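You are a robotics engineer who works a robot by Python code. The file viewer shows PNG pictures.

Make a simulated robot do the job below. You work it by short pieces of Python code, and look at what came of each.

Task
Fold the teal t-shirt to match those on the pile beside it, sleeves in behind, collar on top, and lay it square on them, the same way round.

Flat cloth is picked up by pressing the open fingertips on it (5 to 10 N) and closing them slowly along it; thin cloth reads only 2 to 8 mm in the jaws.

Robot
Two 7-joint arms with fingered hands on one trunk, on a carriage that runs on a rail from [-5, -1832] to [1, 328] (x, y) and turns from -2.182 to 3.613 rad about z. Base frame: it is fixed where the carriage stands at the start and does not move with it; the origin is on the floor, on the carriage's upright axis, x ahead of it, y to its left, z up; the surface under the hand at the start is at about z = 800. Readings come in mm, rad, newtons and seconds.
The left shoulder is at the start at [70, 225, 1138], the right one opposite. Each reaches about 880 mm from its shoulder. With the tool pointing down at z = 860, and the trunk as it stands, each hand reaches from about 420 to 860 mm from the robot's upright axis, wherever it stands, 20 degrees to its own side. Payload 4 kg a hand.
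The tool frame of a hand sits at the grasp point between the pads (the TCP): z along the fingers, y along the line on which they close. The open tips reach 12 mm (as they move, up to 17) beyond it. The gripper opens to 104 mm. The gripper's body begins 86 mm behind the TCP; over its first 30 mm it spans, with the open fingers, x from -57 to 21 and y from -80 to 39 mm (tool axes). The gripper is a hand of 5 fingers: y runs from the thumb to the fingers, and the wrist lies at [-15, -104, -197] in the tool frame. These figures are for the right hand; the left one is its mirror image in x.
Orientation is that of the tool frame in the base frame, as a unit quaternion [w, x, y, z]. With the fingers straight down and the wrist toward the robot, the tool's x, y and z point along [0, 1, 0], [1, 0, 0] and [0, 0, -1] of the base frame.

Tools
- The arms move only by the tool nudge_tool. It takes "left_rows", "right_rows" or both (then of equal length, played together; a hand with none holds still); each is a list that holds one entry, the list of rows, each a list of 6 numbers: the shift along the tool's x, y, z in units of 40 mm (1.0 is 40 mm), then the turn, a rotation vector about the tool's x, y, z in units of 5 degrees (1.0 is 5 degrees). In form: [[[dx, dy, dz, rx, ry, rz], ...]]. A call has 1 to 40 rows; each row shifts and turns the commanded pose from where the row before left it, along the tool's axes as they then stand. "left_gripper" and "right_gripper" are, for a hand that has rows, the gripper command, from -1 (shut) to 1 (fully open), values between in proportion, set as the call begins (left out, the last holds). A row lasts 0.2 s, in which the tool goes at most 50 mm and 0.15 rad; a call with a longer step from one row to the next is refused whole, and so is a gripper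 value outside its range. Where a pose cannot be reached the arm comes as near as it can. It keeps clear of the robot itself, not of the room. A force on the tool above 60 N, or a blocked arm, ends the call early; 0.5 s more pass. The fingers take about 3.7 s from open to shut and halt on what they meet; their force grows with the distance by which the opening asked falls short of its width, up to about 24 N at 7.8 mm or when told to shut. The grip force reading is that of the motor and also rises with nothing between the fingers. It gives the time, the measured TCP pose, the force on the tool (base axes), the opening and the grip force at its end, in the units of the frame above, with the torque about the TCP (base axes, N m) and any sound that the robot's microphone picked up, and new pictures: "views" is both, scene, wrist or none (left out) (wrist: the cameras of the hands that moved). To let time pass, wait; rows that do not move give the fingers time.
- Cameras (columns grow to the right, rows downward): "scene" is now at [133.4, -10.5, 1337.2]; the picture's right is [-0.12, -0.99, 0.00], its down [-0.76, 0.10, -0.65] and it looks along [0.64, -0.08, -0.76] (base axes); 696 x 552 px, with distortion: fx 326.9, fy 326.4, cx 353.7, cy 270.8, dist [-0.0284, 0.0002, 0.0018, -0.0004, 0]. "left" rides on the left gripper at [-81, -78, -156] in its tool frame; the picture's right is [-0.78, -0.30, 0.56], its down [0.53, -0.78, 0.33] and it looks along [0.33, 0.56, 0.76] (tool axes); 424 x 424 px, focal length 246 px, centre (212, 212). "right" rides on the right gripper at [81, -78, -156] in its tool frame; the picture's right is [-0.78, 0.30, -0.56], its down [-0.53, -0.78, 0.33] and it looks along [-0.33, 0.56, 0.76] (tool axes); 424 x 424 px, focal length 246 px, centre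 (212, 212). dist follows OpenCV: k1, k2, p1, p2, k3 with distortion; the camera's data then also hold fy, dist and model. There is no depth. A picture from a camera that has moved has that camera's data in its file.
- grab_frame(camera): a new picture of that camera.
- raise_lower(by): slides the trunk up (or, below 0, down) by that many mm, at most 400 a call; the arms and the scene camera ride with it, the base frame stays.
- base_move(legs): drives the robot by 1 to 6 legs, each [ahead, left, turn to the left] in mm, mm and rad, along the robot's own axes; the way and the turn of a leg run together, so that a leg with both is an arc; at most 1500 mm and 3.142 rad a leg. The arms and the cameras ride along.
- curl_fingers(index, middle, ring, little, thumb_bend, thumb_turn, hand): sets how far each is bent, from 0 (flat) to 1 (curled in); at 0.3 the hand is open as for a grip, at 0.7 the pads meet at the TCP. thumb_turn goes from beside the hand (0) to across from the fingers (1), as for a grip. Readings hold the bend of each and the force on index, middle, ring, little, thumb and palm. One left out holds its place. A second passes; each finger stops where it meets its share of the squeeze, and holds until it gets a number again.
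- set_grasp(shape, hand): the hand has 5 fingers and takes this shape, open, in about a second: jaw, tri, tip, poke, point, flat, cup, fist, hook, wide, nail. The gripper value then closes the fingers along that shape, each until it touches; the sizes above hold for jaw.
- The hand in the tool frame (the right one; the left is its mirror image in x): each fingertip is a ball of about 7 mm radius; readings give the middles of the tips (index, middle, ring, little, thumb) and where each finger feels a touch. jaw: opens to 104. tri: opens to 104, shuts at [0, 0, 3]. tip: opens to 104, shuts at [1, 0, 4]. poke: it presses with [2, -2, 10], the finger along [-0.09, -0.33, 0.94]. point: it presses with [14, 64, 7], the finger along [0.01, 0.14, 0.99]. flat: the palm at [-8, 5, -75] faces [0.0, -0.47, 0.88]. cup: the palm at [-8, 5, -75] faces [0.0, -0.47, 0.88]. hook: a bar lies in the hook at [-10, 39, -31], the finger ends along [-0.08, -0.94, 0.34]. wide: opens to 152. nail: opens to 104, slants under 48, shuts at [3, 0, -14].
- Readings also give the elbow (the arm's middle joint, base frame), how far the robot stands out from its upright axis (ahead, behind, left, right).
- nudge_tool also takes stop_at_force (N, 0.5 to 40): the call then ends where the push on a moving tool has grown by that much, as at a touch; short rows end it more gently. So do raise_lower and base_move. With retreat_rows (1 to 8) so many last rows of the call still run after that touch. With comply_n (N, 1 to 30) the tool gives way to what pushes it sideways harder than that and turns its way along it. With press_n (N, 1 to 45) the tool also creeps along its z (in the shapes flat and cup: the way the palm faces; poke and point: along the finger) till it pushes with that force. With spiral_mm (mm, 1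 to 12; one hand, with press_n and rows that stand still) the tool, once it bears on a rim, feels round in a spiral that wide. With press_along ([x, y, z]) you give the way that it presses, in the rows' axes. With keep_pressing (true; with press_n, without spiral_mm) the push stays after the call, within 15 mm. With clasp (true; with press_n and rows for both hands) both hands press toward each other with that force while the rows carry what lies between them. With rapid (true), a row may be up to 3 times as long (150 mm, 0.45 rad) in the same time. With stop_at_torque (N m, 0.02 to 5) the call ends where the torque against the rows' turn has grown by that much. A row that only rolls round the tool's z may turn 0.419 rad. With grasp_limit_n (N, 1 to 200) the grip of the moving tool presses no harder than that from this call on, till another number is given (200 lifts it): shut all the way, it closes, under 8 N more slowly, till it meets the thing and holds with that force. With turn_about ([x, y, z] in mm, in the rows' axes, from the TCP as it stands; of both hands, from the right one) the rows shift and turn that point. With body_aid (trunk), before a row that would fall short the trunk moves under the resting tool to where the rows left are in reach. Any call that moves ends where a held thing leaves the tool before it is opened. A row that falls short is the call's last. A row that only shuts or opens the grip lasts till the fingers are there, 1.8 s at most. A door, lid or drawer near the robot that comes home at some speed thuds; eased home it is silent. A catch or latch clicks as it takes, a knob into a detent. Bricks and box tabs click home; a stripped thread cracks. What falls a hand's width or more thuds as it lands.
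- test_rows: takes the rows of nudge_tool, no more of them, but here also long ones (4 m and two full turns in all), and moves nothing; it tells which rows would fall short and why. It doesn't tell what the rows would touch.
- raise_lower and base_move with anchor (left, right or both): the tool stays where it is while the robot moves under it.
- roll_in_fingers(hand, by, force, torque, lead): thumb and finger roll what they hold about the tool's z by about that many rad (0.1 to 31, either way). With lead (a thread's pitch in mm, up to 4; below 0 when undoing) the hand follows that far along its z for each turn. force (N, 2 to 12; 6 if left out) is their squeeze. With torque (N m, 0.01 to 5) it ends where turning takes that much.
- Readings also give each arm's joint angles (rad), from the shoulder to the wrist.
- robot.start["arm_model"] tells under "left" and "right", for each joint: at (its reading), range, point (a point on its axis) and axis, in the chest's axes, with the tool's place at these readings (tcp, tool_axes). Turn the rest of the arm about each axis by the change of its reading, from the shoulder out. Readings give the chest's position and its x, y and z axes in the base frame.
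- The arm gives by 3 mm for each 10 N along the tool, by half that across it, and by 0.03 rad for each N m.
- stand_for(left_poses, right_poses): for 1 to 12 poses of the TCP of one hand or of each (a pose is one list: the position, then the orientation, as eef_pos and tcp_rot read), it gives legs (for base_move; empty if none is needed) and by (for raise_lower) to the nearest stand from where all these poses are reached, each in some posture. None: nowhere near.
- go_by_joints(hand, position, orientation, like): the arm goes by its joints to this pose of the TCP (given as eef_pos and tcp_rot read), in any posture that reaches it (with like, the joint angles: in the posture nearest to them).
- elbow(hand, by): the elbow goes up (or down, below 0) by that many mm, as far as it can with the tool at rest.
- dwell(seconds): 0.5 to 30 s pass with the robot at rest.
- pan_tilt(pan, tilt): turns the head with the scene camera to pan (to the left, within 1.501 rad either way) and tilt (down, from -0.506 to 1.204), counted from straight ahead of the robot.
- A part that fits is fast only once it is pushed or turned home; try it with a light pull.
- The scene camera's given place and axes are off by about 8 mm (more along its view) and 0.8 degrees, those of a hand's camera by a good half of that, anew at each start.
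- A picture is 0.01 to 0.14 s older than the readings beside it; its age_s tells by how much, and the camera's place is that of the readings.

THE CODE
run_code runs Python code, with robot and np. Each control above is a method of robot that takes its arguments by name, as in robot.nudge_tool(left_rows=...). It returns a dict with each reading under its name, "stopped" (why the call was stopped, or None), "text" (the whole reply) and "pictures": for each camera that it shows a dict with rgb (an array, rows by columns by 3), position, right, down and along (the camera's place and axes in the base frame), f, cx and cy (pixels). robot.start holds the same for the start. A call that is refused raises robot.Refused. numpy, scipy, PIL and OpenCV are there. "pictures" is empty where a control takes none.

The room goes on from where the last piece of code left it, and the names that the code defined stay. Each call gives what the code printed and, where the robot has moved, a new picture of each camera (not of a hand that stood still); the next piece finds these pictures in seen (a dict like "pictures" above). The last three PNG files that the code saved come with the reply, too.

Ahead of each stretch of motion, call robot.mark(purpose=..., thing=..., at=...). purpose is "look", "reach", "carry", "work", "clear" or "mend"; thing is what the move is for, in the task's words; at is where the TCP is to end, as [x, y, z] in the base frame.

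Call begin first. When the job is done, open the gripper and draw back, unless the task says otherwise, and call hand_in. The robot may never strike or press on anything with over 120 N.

Request:
begin()

```text
The code runs in /workdir/runs/start0.
time_s: 0.0
left_eef_pos: [490.7, 143.9, 1033.8]
left_tcp_rot: [0.0, 0.707, 0.707, 0.0]
left_force: [0.0, 0.0, 0.0]
left_wrist_torque: [0.0, 0.0, 0.0]
left_grip_width: 103.6
left_gripper_force: 0.1
left_shape: jaw
left_bend: [0.3, 0.3, 0.3, 0.3, 0.3, 0.97]
left_finger forces: [0.0, 0.0, 0.0, 0.1, 0.0, 0.0]
left_fingertips: [[-6.2, 57.3, 2.6], [11.3, 58.9, 4.1], [27.4, 60.2, -0.3], [43.0, 56.8, -18.4], [0.2, -58.5, 2.3]]
left_joint angles: [1.466, 0.785, -1.124, 2.197, 1.084, -1.759, 1.246]
left_elbow: [323.0, 453.0, 1120.0]
right_eef_pos: [482.1, -302.5, 1068.1]
right_tcp_rot: [0.001, 0.707, 0.707, -0.001]
right_force: [0.0, 0.0, 0.0]
right_wrist_torque: [0.0, 0.0, 0.0]
right_grip_width: 103.7
right_gripper_force: 0.1
right_shape: jaw
right_bend: [0.3, 0.3, 0.3, 0.3, 0.3, 0.97]
right_finger forces: [0.0, 0.0, 0.1, 0.1, 0.0, 0.0]
right_fingertips: [[5.7, 58.1, 3.2], [-11.3, 59.6, 3.9], [-28.1, 59.1, -0.7], [-42.6, 57.3, -19.4], [0.0, -58.8, 1.9]]
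right_joint angles: [1.164, 1.159, -0.634, 2.164, -1.909, 1.707, -2.344]
right_elbow: [212.0, -532.0, 1094.0]
trunk travel left (down, up): [-633.0, 307.0]
robot x, y, heading: [2.0, -1.2, -0.005]
stands out: [570.0, 230.0, 550.0, 2050.0]
chest position: [0.0, -0.0, 1137.8]
chest axes: [[1.0, 0.0, 0.0], [0.0, 1.0, 0.0], [0.0, 0.0, 1.0]]
head pan, tilt: [-0.126, 0.867]
at 0 s; pictures: scene, right, left
```

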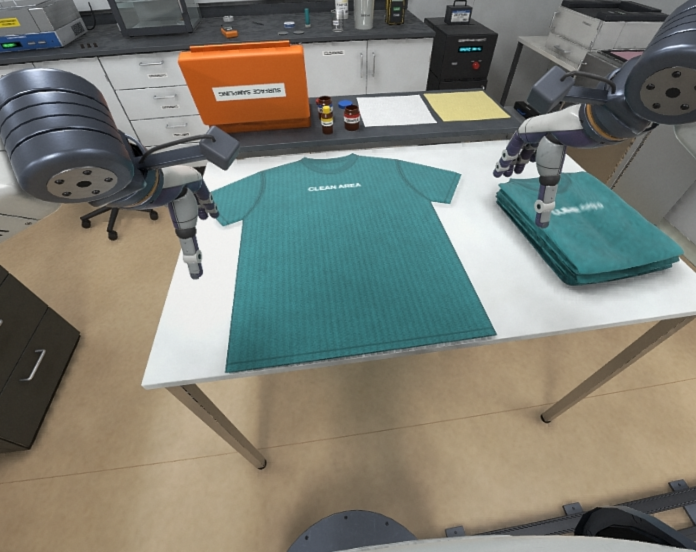

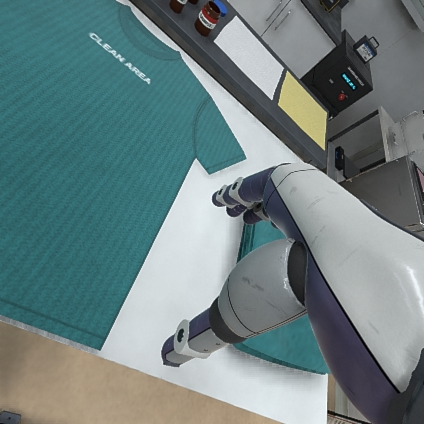

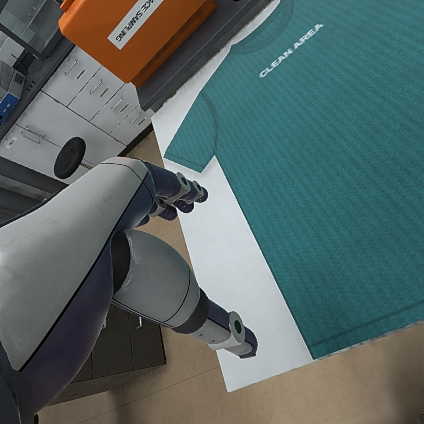

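```python
import cv2, json
from PIL import Image
S=robot.start
print(S.keys())
for k,p in S['pictures'].items():
    print(k,{a:(b if a!='rgb' else b.shape) for a,b in p.items()})
print(S['arm_model'])
im=S['pictures']['scene']['rgb']
Image.fromarray(im).resize((1392*1,1104),Image.LANCZOS).save('s0.png')
Image.fromarray(im[130:330,460:696]).resize((236*5,200*5),Image.LANCZOS).save('s0_pile.png')
```

```text
dict_keys(['stopped', 'text', 'time_s', 'left_eef_pos', 'left_tcp_rot', 'left_force', 'left_wrist_torque', 'left_grip_width', 'left_gripper_force', 'left_shape', 'left_bend', 'left_finger forces', 'left_fingertips', 'left_joint angles', 'left_elbow', 'right_eef_pos', 'right_tcp_rot', 'right_force', 'right_wrist_torque', 'right_grip_width', 'right_gripper_force', 'right_shape', 'right_bend', 'right_finger forces', 'right_fingertips', 'right_joint angles', 'right_elbow', 'trunk travel left (down, up)', 'robot x, y, heading', 'stands out', 'chest position', 'chest axes', 'head pan, tilt', 'pictures', 'arm_model'])
scene {'position': array([ 133.4,  -10.5, 1337.2]), 'right': array([-0.1249, -0.9922,  0.    ]), 'down': array([-0.7572,  0.0953, -0.6462]), 'along': array([ 0.6411, -0.0807, -0.7632]), 'f': 326.9, 'cx': 353.7, 'cy': 270.8, 'fy': 326.4, 'dist': array([-0.0284,  0.0002,  0.0018, -0.0004,  0.    ]), 'model': 'radial', 'age_s': 0.049, 'rgb': (552, 696, 3)}
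right {'position': array([ 405.2, -221.2, 1222.1]), 'right': array([ 0.2985, -0.7747,  0.5575]), 'down': array([-0.7758, -0.5371, -0.331 ]), 'along': array([ 0.5559, -0.3337, -0.7614]), 'f': 245.5, 'cx': 212.0, 'cy': 212.0, 'age_s': 0.03, 'rgb': (424, 424, 3)}
left {'position': array([ 412.6,   61.8, 1190. ]), 'right': array([-0.2944, -0.7769, -0.5566]), 'down': array([-0.7785,  0.5327, -0.3319]), 'along': array([ 0.5544,  0.3356, -0.7616]), 'f': 245.5, 'cx': 212.0, 'cy': 212.0, 'age_s': 0.027, 'rgb': (424, 424, 3)}
{'left': {'at': [1.46608, 0.78575, -1.12364, 2.19754, 1.08315, -1.75877, 1.24617], 'range': [[-1.15192, 2.96706], [-0.40143, 2.56563], [-2.56563, 2.56563], [0.03491, 2.51327], [-2.86234, 2.86234], [-2.00713, 2.00713], [-3.00197, 3.00197]], 'point': [[70.0, 155.0, 0.0], [70.0, 225.0, 0.0], [141.7, 297.1, -7.5], [322.6, 452.8, -17.8], [356.1, 361.4, 19.8], [386.1, 158.8, 93.3], [419.2, 158.8, 49.4]], 'axis': [[0.0, -1.0, 0.0], [0.1045, 0.0, 0.9945], [-0.7029, -0.7074, 0.0738], [0.21, -0.3056, -0.9287], [-0.1382, 0.9311, -0.3377], [-0.7567, -0.3192, -0.5705], [-0.6019, -0.0005, 0.7986]], 'slides': [False, False, False, False, False, False, False], 'tcp': [490.6, 143.9, -103.9], 'tool_axes': [[-0.0006, 1.0, 0.0002], [1.0, 0.0006, 0.0001], [0.0001, 0.0002, -1.0]]}, 'right': {'at': [1.16431, 1.15838, -0.63408, 2.16438, -1.90974, 1.70658, -2.34485], 'range': [[-1.15192, 2.96706], [-0.40143, 2.56563], [-2.56563, 2.56563], [0.03491, 2.51327], [-2.86234, 2.86234], [-2.00713, 2.00713], [-3.00197, 3.00197]], 'point': [[70.0, -155.0, 0.0], [70.0, -225.0, 0.0], [107.5, -318.5, -16.2], [211.5, -531.7, -43.4], [275.0, -471.6, 13.6], [377.6, -317.3, 127.6], [410.7, -317.3, 83.7]], 'axis': [[0.0, -1.0, 0.0], [-0.3953, 0.0, -0.9186], [0.3682, -0.9161, -0.1585], [-0.4438, -0.3229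, 0.8359], [0.4713, 0.7093, 0.5242], [-0.5713, 0.6983, -0.4313], [0.602, -0.0007, -0.7985]], 'slides': [False, False, False, False, False, False, False], 'tcp': [482.0, -302.5, -69.6], 'tool_axes': [[-0.0003, 1.0, -0.0011], [1.0, 0.0003, 0.0002], [0.0002, -0.0011, -1.0]]}}
at 0 s; pictures: s0.png, s0_pile.png
```

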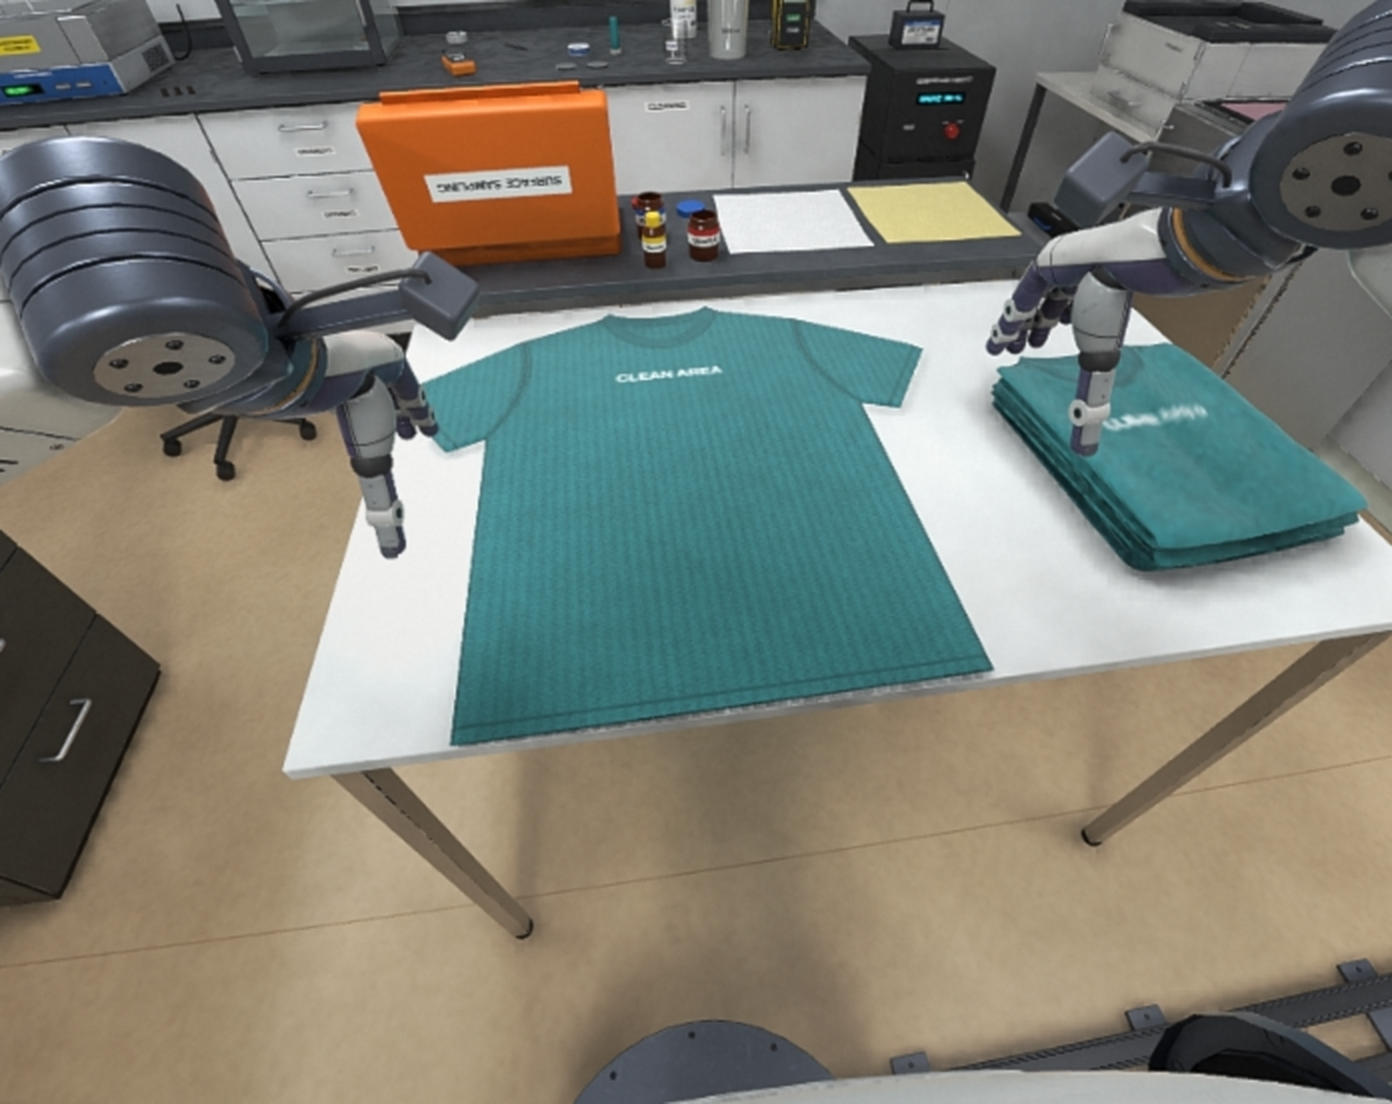

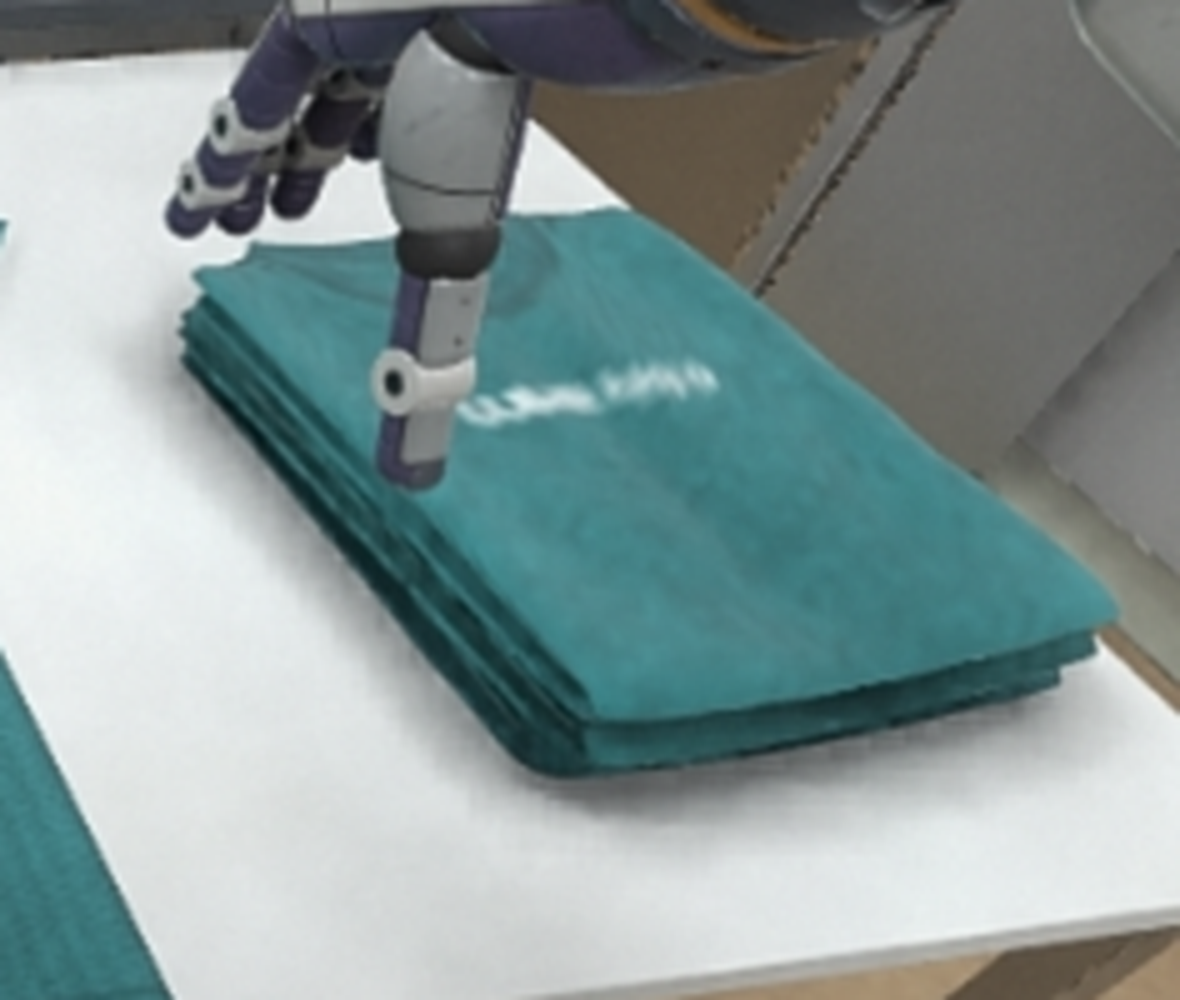

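```python
from scipy.spatial.transform import Rotation as Rot
from PIL import ImageDraw
def camM(p):
    R=np.array([p['right'],p['down'],p['along']],float)
    K=np.array([[p['f'],0,p['cx']],[0,p.get('fy',p['f']),p['cy']],[0,0,1]],float)
    d=np.array(p.get('dist',np.zeros(5)),float)
    return R,K,d,np.array(p['position'],float)
def proj(p,P):
    R,K,d,c=camM(p); P=np.atleast_2d(P).astype(float)
    q=(P-c)@R.T
    x=q[:,0]/q[:,2]; y=q[:,1]/q[:,2]; r2=x*x+y*y
    k=1+d[0]*r2+d[1]*r2*r2+d[4]*r2**3
    xd=x*k+2*d[2]*x*y+d[3]*(r2+2*x*x); yd=y*k+d[2]*(r2+2*y*y)+2*d[3]*x*y
    uv=np.stack([K[0,0]*xd+K[0,2],K[1,1]*yd+K[1,2]],1)
    uv[(q[:,2]<=1)|(r2>6)]=-1000
    return uv
def ray(p,u,v):
    R,K,d,c=camM(p)
    xy=cv2.undistortPoints(np.array([[[u,v]]],float),K,d)[0,0]
    r=R.T@np.array([xy[0],xy[1],1]); return c,r/np.linalg.norm(r)
def bp(p,u,v,z=800):
    c,r=ray(p,u,v); return c+r*(z-c[2])/r[2]
def tri(*obs):
    A=np.zeros((3,3));b=np.zeros(3);rs=[]
    for p,u,v in obs:
        c,r=ray(p,u,v);M=np.eye(3)-np.outer(r,r);A+=M;b+=M@c;rs.append((c,M))
    X=np.linalg.solve(A,b); return X,[round(float(np.linalg.norm(M@(X-c))),1) for c,M in rs]
def ortho(p,z=800,xr=(250,1150),yr=(-900,500),s=1.0,grid=100,name=None,marks=()):
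    xs=np.arange(xr[1],xr[0],-1/s); ys=np.arange(yr[1],yr[0],-1/s)
    Y,X=np.meshgrid(ys,xs)
    uv=proj(p,np.stack([X.ravel(),Y.ravel(),np.full(X.size,z)],1)).astype(np.float32)
    o=cv2.remap(p['rgb'],uv[:,0].reshape(X.shape),uv[:,1].reshape(X.shape),cv2.INTER_CUBIC)
    im=Image.fromarray(o); dr=ImageDraw.Draw(im,'RGBA')
    if grid:
        for x in range(int(np.ceil(xr[0]/grid))*grid,int(xr[1]),grid):
            r=(xr[1]-x)*s; dr.line([(0,r),(im.width,r)],fill=(255,0,0,70)); dr.text((2,r+1),str(x),fill=(255,0,0,255))
        for y in range(int(np.ceil(yr[0]/grid))*grid,int(yr[1]),grid):
            c=(yr[1]-y)*s; dr.line([(c,0),(c,im.height)],fill=(255,0,0,70)); dr.text((c+2,2),str(y),fill=(255,0,0,255))
    for m in marks:
        r=(xr[1]-m[0])*s;c=(yr[1]-m[1])*s; dr.ellipse([c-3,r-3,c+3,r+3],fill=(255,255,0,255))
    if name: im.save(name)
    return o
P0=S['pictures']
ortho(P0['scene'],name='o_s.png');ortho(P0['left'],name='o_l.png');ortho(P0['right'],name='o_r.png')
for nm,(u,v) in dict(hemL=(451/2,744/2),hemR=(993/2,669/2),pitL=(485/2,441/2),pitR=(864/2,404/2),slR1=(901/2,407/2),slR2=(922/2,348/2),shR=(797/2,320/2),nR=(706/2,307/2),nL=(609/2,315/2),shL=(527/2,341/2),slL1=(446/2,451/2),tabFL=(284/2,769/2)).items():
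    print(nm,bp(P0['scene'],u-.25,v-.25).round())
```

```text
hemL [387. 179. 800.]
hemR [ 398. -311.  800.]
pitL [784. 187. 800.]
pitR [ 796. -301.  800.]
slR1 [ 784. -348.  800.]
slR2 [ 913. -422.  800.]
shR [1009. -258.  800.]
nR [1063. -125.  800.]
nL [1059.   26.  800.]
shL [1003.  148.  800.]
slL1 [771. 234. 800.]
tabFL [381. 318. 800.]
at 0 s; pictures: o_s.png, o_l.png, o_r.png
```

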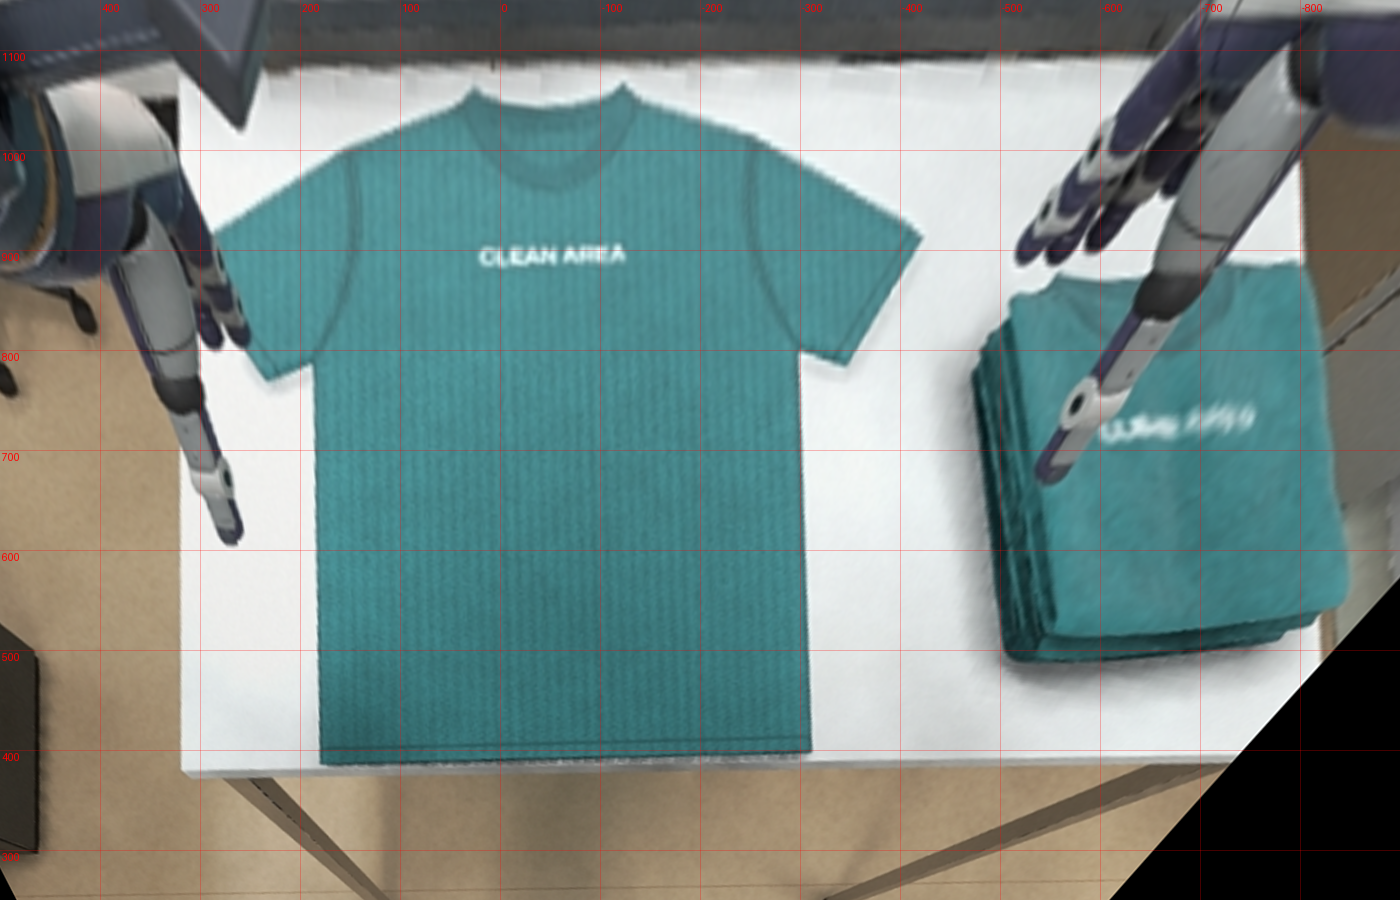

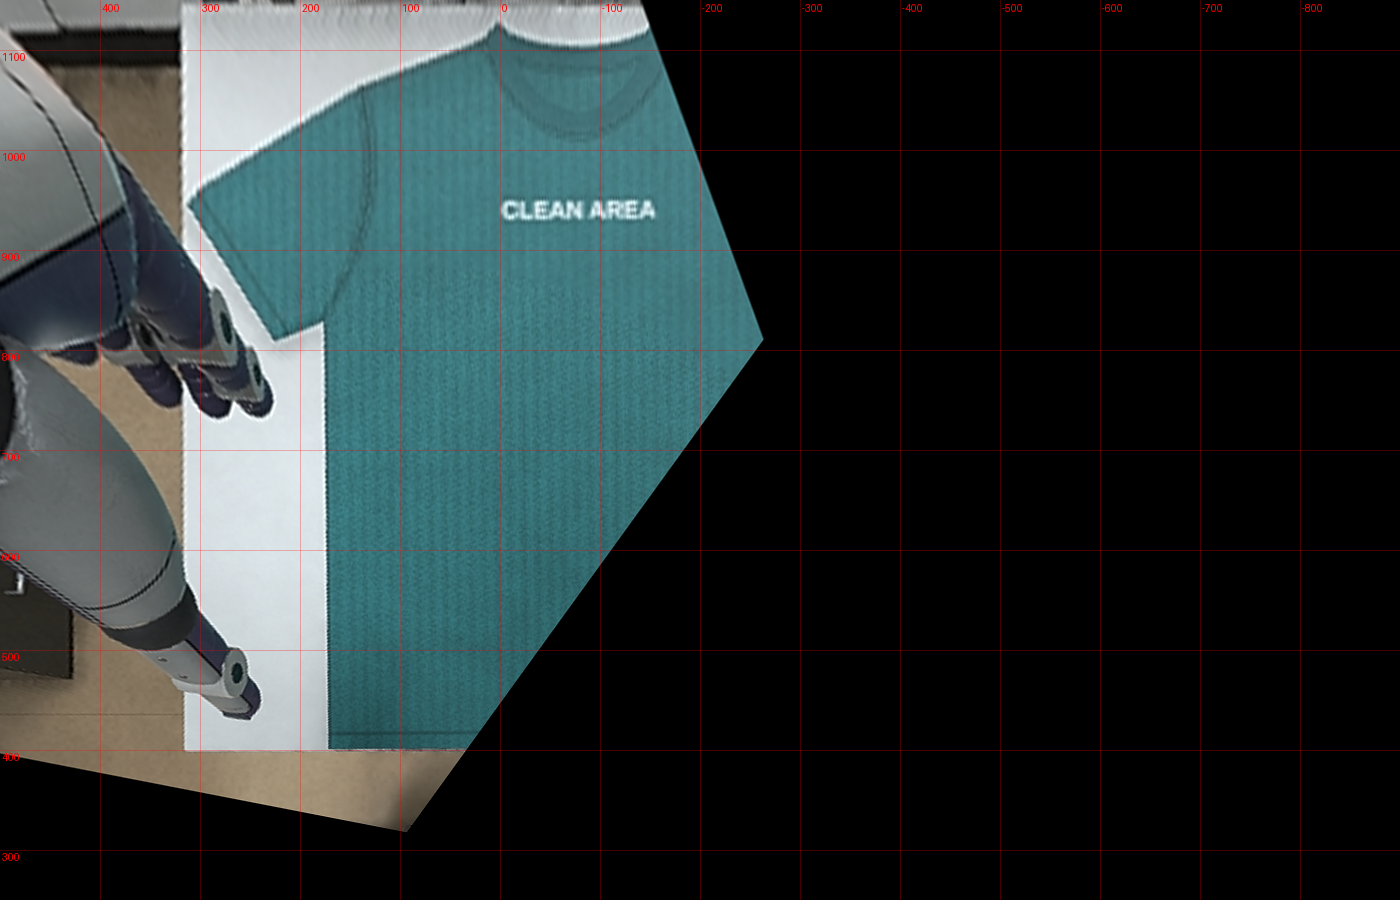

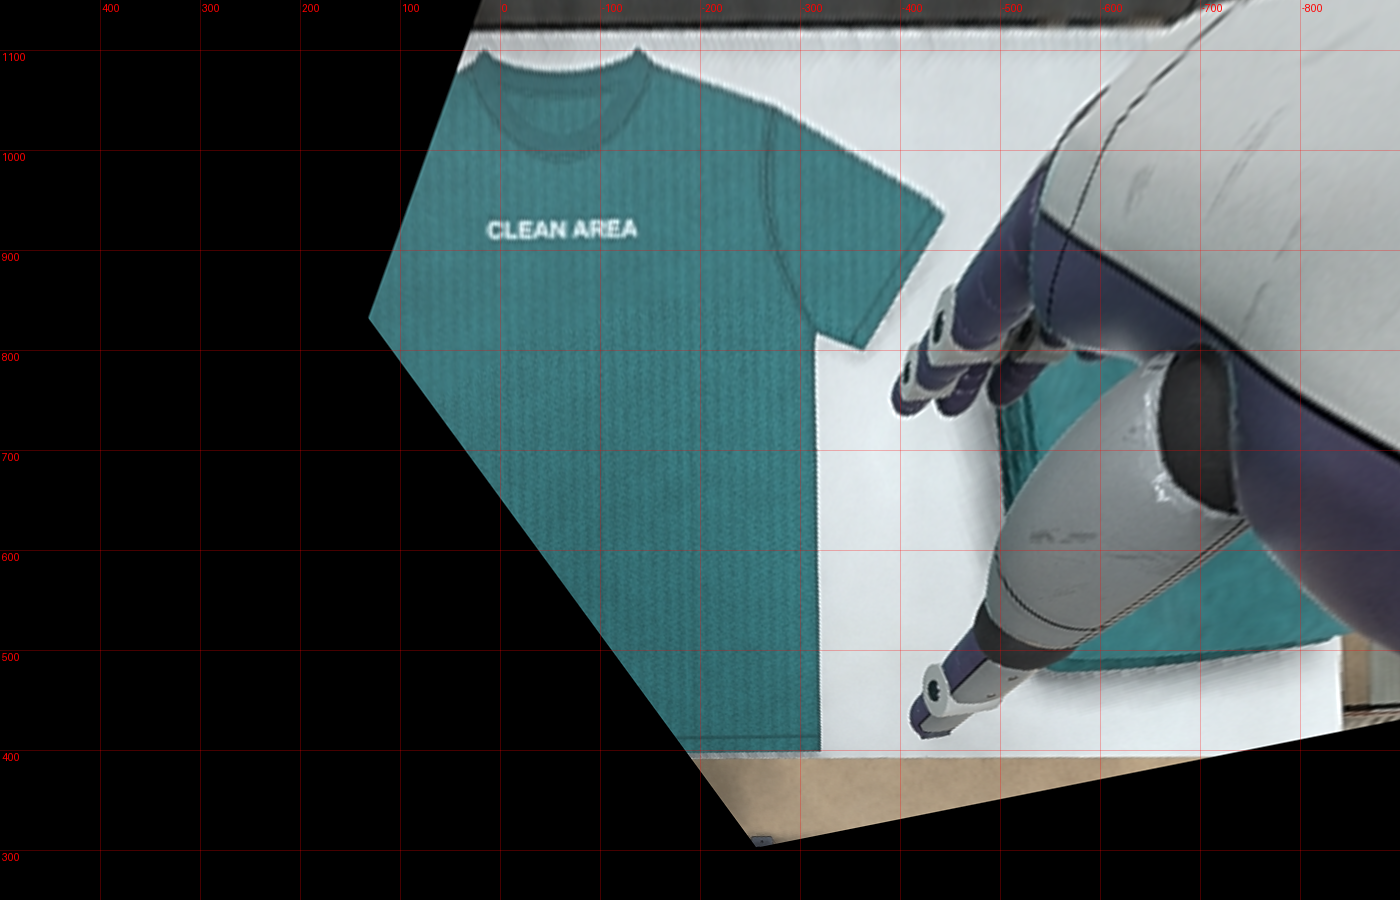

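```python
def zoom(p,box,s,name,pts=()):
    im=Image.fromarray(p['rgb']).crop(box); im=im.resize((im.width*s,im.height*s),Image.BICUBIC)
    dr=ImageDraw.Draw(im,'RGBA')
    for u in range((box[0]//20+1)*20,box[2],20):
        dr.line([((u-box[0]+.5)*s,0),((u-box[0]+.5)*s,8)],fill=(255,0,0,255)); dr.text(((u-box[0])*s,8),str(u),fill=(255,0,0,255))
    for v in range((box[1]//20+1)*20,box[3],20):
        dr.line([(0,(v-box[1]+.5)*s),(8,(v-box[1]+.5)*s)],fill=(255,0,0,255)); dr.text((10,(v-box[1])*s),str(v),fill=(255,0,0,255))
    for u,v in pts:
        x=(u-box[0]+.5)*s;y=(v-box[1]+.5)*s; dr.ellipse([x-2,y-2,x+2,y+2],fill=(255,255,0,255))
    im.save(name)
def qR(q): return Rot.from_quat([q[1],q[2],q[3],q[0]]).as_matrix()
def Rq(R):
    q=Rot.from_matrix(R).as_quat(); return [float(q[3]),float(q[0]),float(q[1]),float(q[2])]
def tips(r,h): return np.array(r[h+'_eef_pos'])+np.array(r[h+'_fingertips'])@qR(r[h+'_tcp_rot']).T
tp=np.vstack([tips(S,'left'),tips(S,'right')])
print(proj(P0['scene'],tp).round(1))
zoom(P0['scene'],(130,130,570,400),4,'z1.png',proj(P0['scene'],tp))
zoom(P0['left'],(0,0,424,424),3,'z2.png',proj(P0['left'],tp[:5]))
zoom(P0['right'],(0,0,424,424),3,'z3.png',proj(P0['right'],tp[5:]))
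```

```text
[[221.2 203. ]
 [209.8 204.1]
 [198.  202.2]
 [182.1 194.5]
 [203.4 259.9]
 [507.  166.4]
 [516.9 165.6]
 [528.5 162.4]
 [543.1 151.4]
 [550.3 215.1]]
at 0 s; pictures: z1.png, z2.png, z3.png
```

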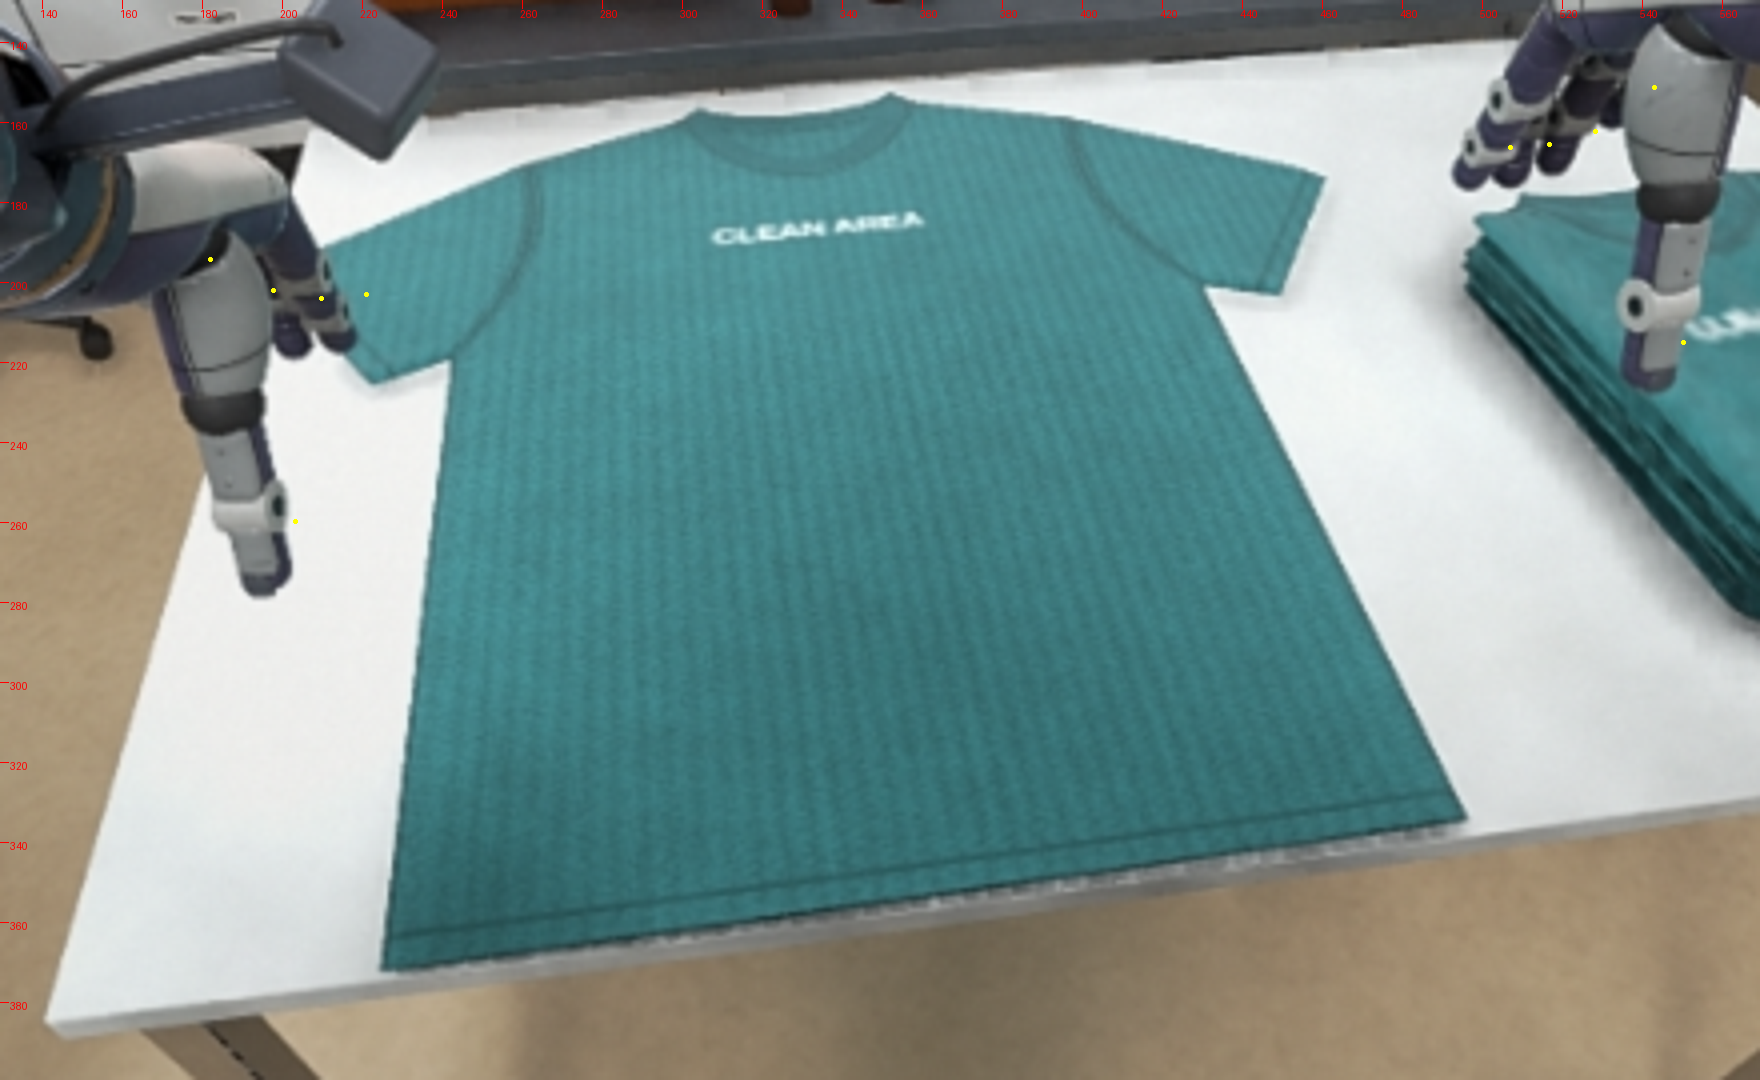

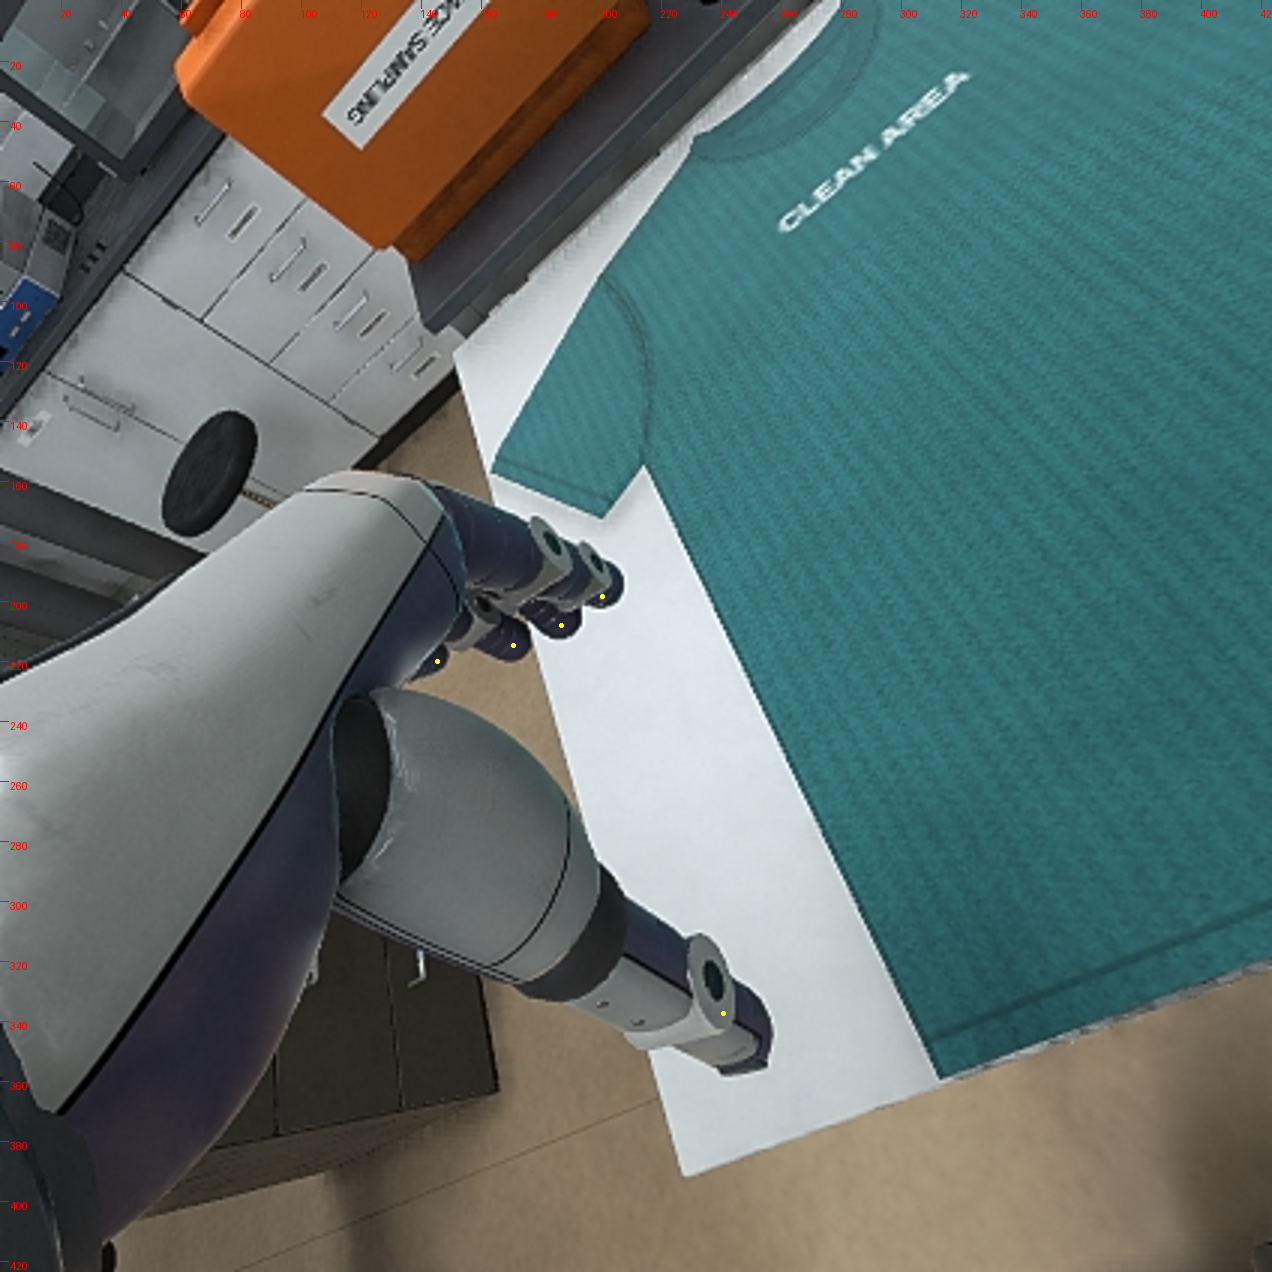

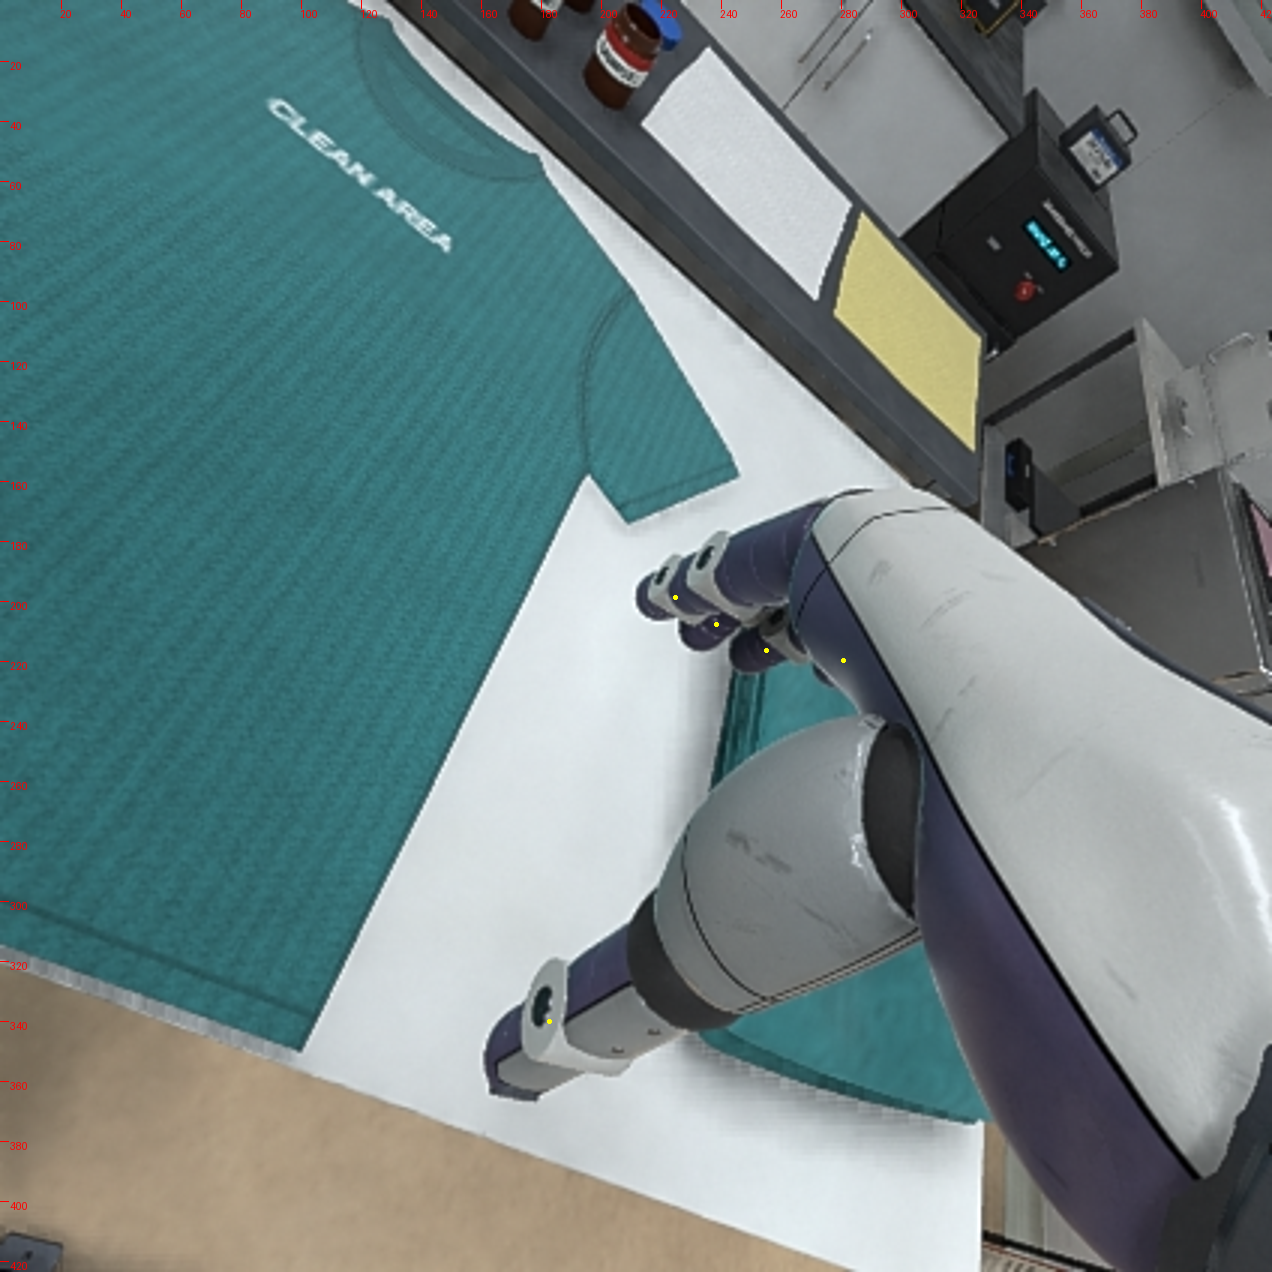

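```python
from scipy.optimize import least_squares
def zs(X,Y): return (130+X/4-.5,130+Y/4-.5)
def zw(X,Y): return (X/3-.5,Y/3-.5)
obs={'scene':{k:zs(*v) for k,v in dict(hemL=(381,970),hemR=(1468,818),pitL=(451,360),pitR=(1204,287),slL1=(373,385),slR1=(1281,295),slR2=(1326,177),nL=(698,108),nR=(891,92),shL=(527,165),shR=(1070,117),tabFL=(44,1018),tC=(712,238),tA=(924,225)).items()},
'left':{k:zw(*v) for k,v in dict(hemL=(940,1080),pitL=(644,463),slL1=(606,519),slL2=(491,472),nL=(694,135),shL=(602,273),tabFL=(685,1177),tabBL=(453,353),tC=(781,229),tA=(970,77)).items()},
'right':{k:zw(*v) for k,v in dict(hemR=(301,1051),pitR=(588,473),slR1=(628,523),slR2=(739,476),shR=(636,289),nR=(539,154),nL=(388,17),tC=(269,102),tA=(450,252)).items()}}
tipobs={'scene':[('right',0,zs(1469,173)),('right',1,zs(1511,170)),('right',2,zs(1553,157)),('left',0,zs(339,335)),('left',1,zs(293,340))],
'left':[('left',0,zw(602,586)),('left',1,zw(558,616)),('left',2,zw(509,640))],
'right':[('right',0,zw(657,597)),('right',1,zw(701,628)),('right',2,zw(751,652))]}
names=sorted({k for o in obs.values() for k in o})
def fix(p,c):
    R=np.array([p['right'],p['down'],p['along']],float)
    q=dict(p); q['position']=np.array(p['position'])+R.T@c[:3]
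    R2=Rot.from_rotvec(c[3:6]).as_matrix()@R
    q['right'],q['down'],q['along']=R2; return q
cams=['scene','left','right']
def unpack(x):
    C={c:x[6*i:6*i+6] for i,c in enumerate(cams)}; z=x[18]; off=x[19:22]
    Pn={n:np.array([*x[22+2*i:24+2*i],z-(4 if n.startswith('tab') else 0)]) for i,n in enumerate(names)}
    return C,z,off,Pn
def res(x):
    C,z,off,Pn=unpack(x); r=[]
    for c in cams:
        p=fix(P0[c],C[c])
        for n,uv in obs[c].items(): r+=list((proj(p,Pn[n])[0]-uv)/0.6)
        for h,i,uv in tipobs[c]:
            o=off*np.array([1 if h=='right' else -1,1,1])
            r+=list((proj(p,tips(S,h)[i]+qR(S[h+'_tcp_rot'])@o)[0]-uv)/1.5)
        sp,sr=((5,5,8),.009) if c=='scene' else ((3,3,4),.005)
        r+=list(C[c][:3]/np.array(sp))+list(C[c][3:]/sr)
    r+=[(z-804)/3]+list(off/3)
    d=lambda a,b:np.linalg.norm(Pn[a]-Pn[b])
    r+=[(d('hemL','hemR')-d('pitL','pitR'))/1.5,(d('hemL','pitL')-d('hemR','pitR'))/1.5,(d('hemL','pitR')-d('hemR','pitL'))/1.5,(d('hemL','nR')-d('hemR','nL'))/2,(d('hemL','slL2')-d('hemR','slR2'))/2,(d('slL2','hemR')-d('hemL','slR2'))/2]
    return np.array(r)
x0=np.zeros(22+2*len(names));x0[18]=804
for i,n in enumerate(names):
    for c in cams:
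        if n in obs[c]: x0[22+2*i:24+2*i]=bp(P0[c],*obs[c][n])[:2];break
sol=least_squares(res,x0,x_scale='jac');CAL,zc,off,PN=unpack(sol.x)
print(sol.cost,len(sol.fun),zc,off)
for c in cams: print(c,CAL[c][:3].round(1),np.degrees(CAL[c][3:]).round(2))
for n in names: print(n,PN[n].round(1))
def F(p,c='scene'): return fix(p,CAL[c])
ortho(F(P0['scene']),z=zc,name='o_s.png')
ortho(F(P0['scene']),z=850,xr=(400,900),yr=(-850,-400),s=2,grid=50,name='o_p.png')
ortho(F(P0['right'],'right'),z=850,xr=(400,900),yr=(-850,-400),s=2,grid=50,name='o_p2.png')
```

```text
14.81811649694274 116 805.9897773461689 [ 0.21859325 -1.27024424  0.37860183]
scene [ 6.9 -1.1 -2.7] [-1.08 -0.39 -0.78]
left [0.3 2.3 4.3] [ 0.35 -0.22 -0.08]
right [3.7 0.1 3.2] [ 0.06 -0.2  -0.23]
hemL [399.3 171.5 806. ]
hemR [ 403.2 -322.9  806. ]
nL [1099.1    8.   806. ]
nR [1101.1 -146.5  806. ]
pitL [811.9 175.  806. ]
pitR [ 815.7 -319.9  806. ]
shL [1036.5  137.3  806. ]
shR [1043.4 -281.7  806. ]
slL1 [791.9 221.  806. ]
slL2 [924.6 306.3 806. ]
slR1 [ 799.1 -367.6  806. ]
slR2 [ 931.2 -448.7  806. ]
tA [ 913.6 -144.5  806. ]
tC [917.9   4.  806. ]
tabBL [1121.8  313.3  802. ]
tabFL [397.6 313.3 802. ]
at 0 s; pictures: o_s.png, o_p.png, o_p2.png
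```

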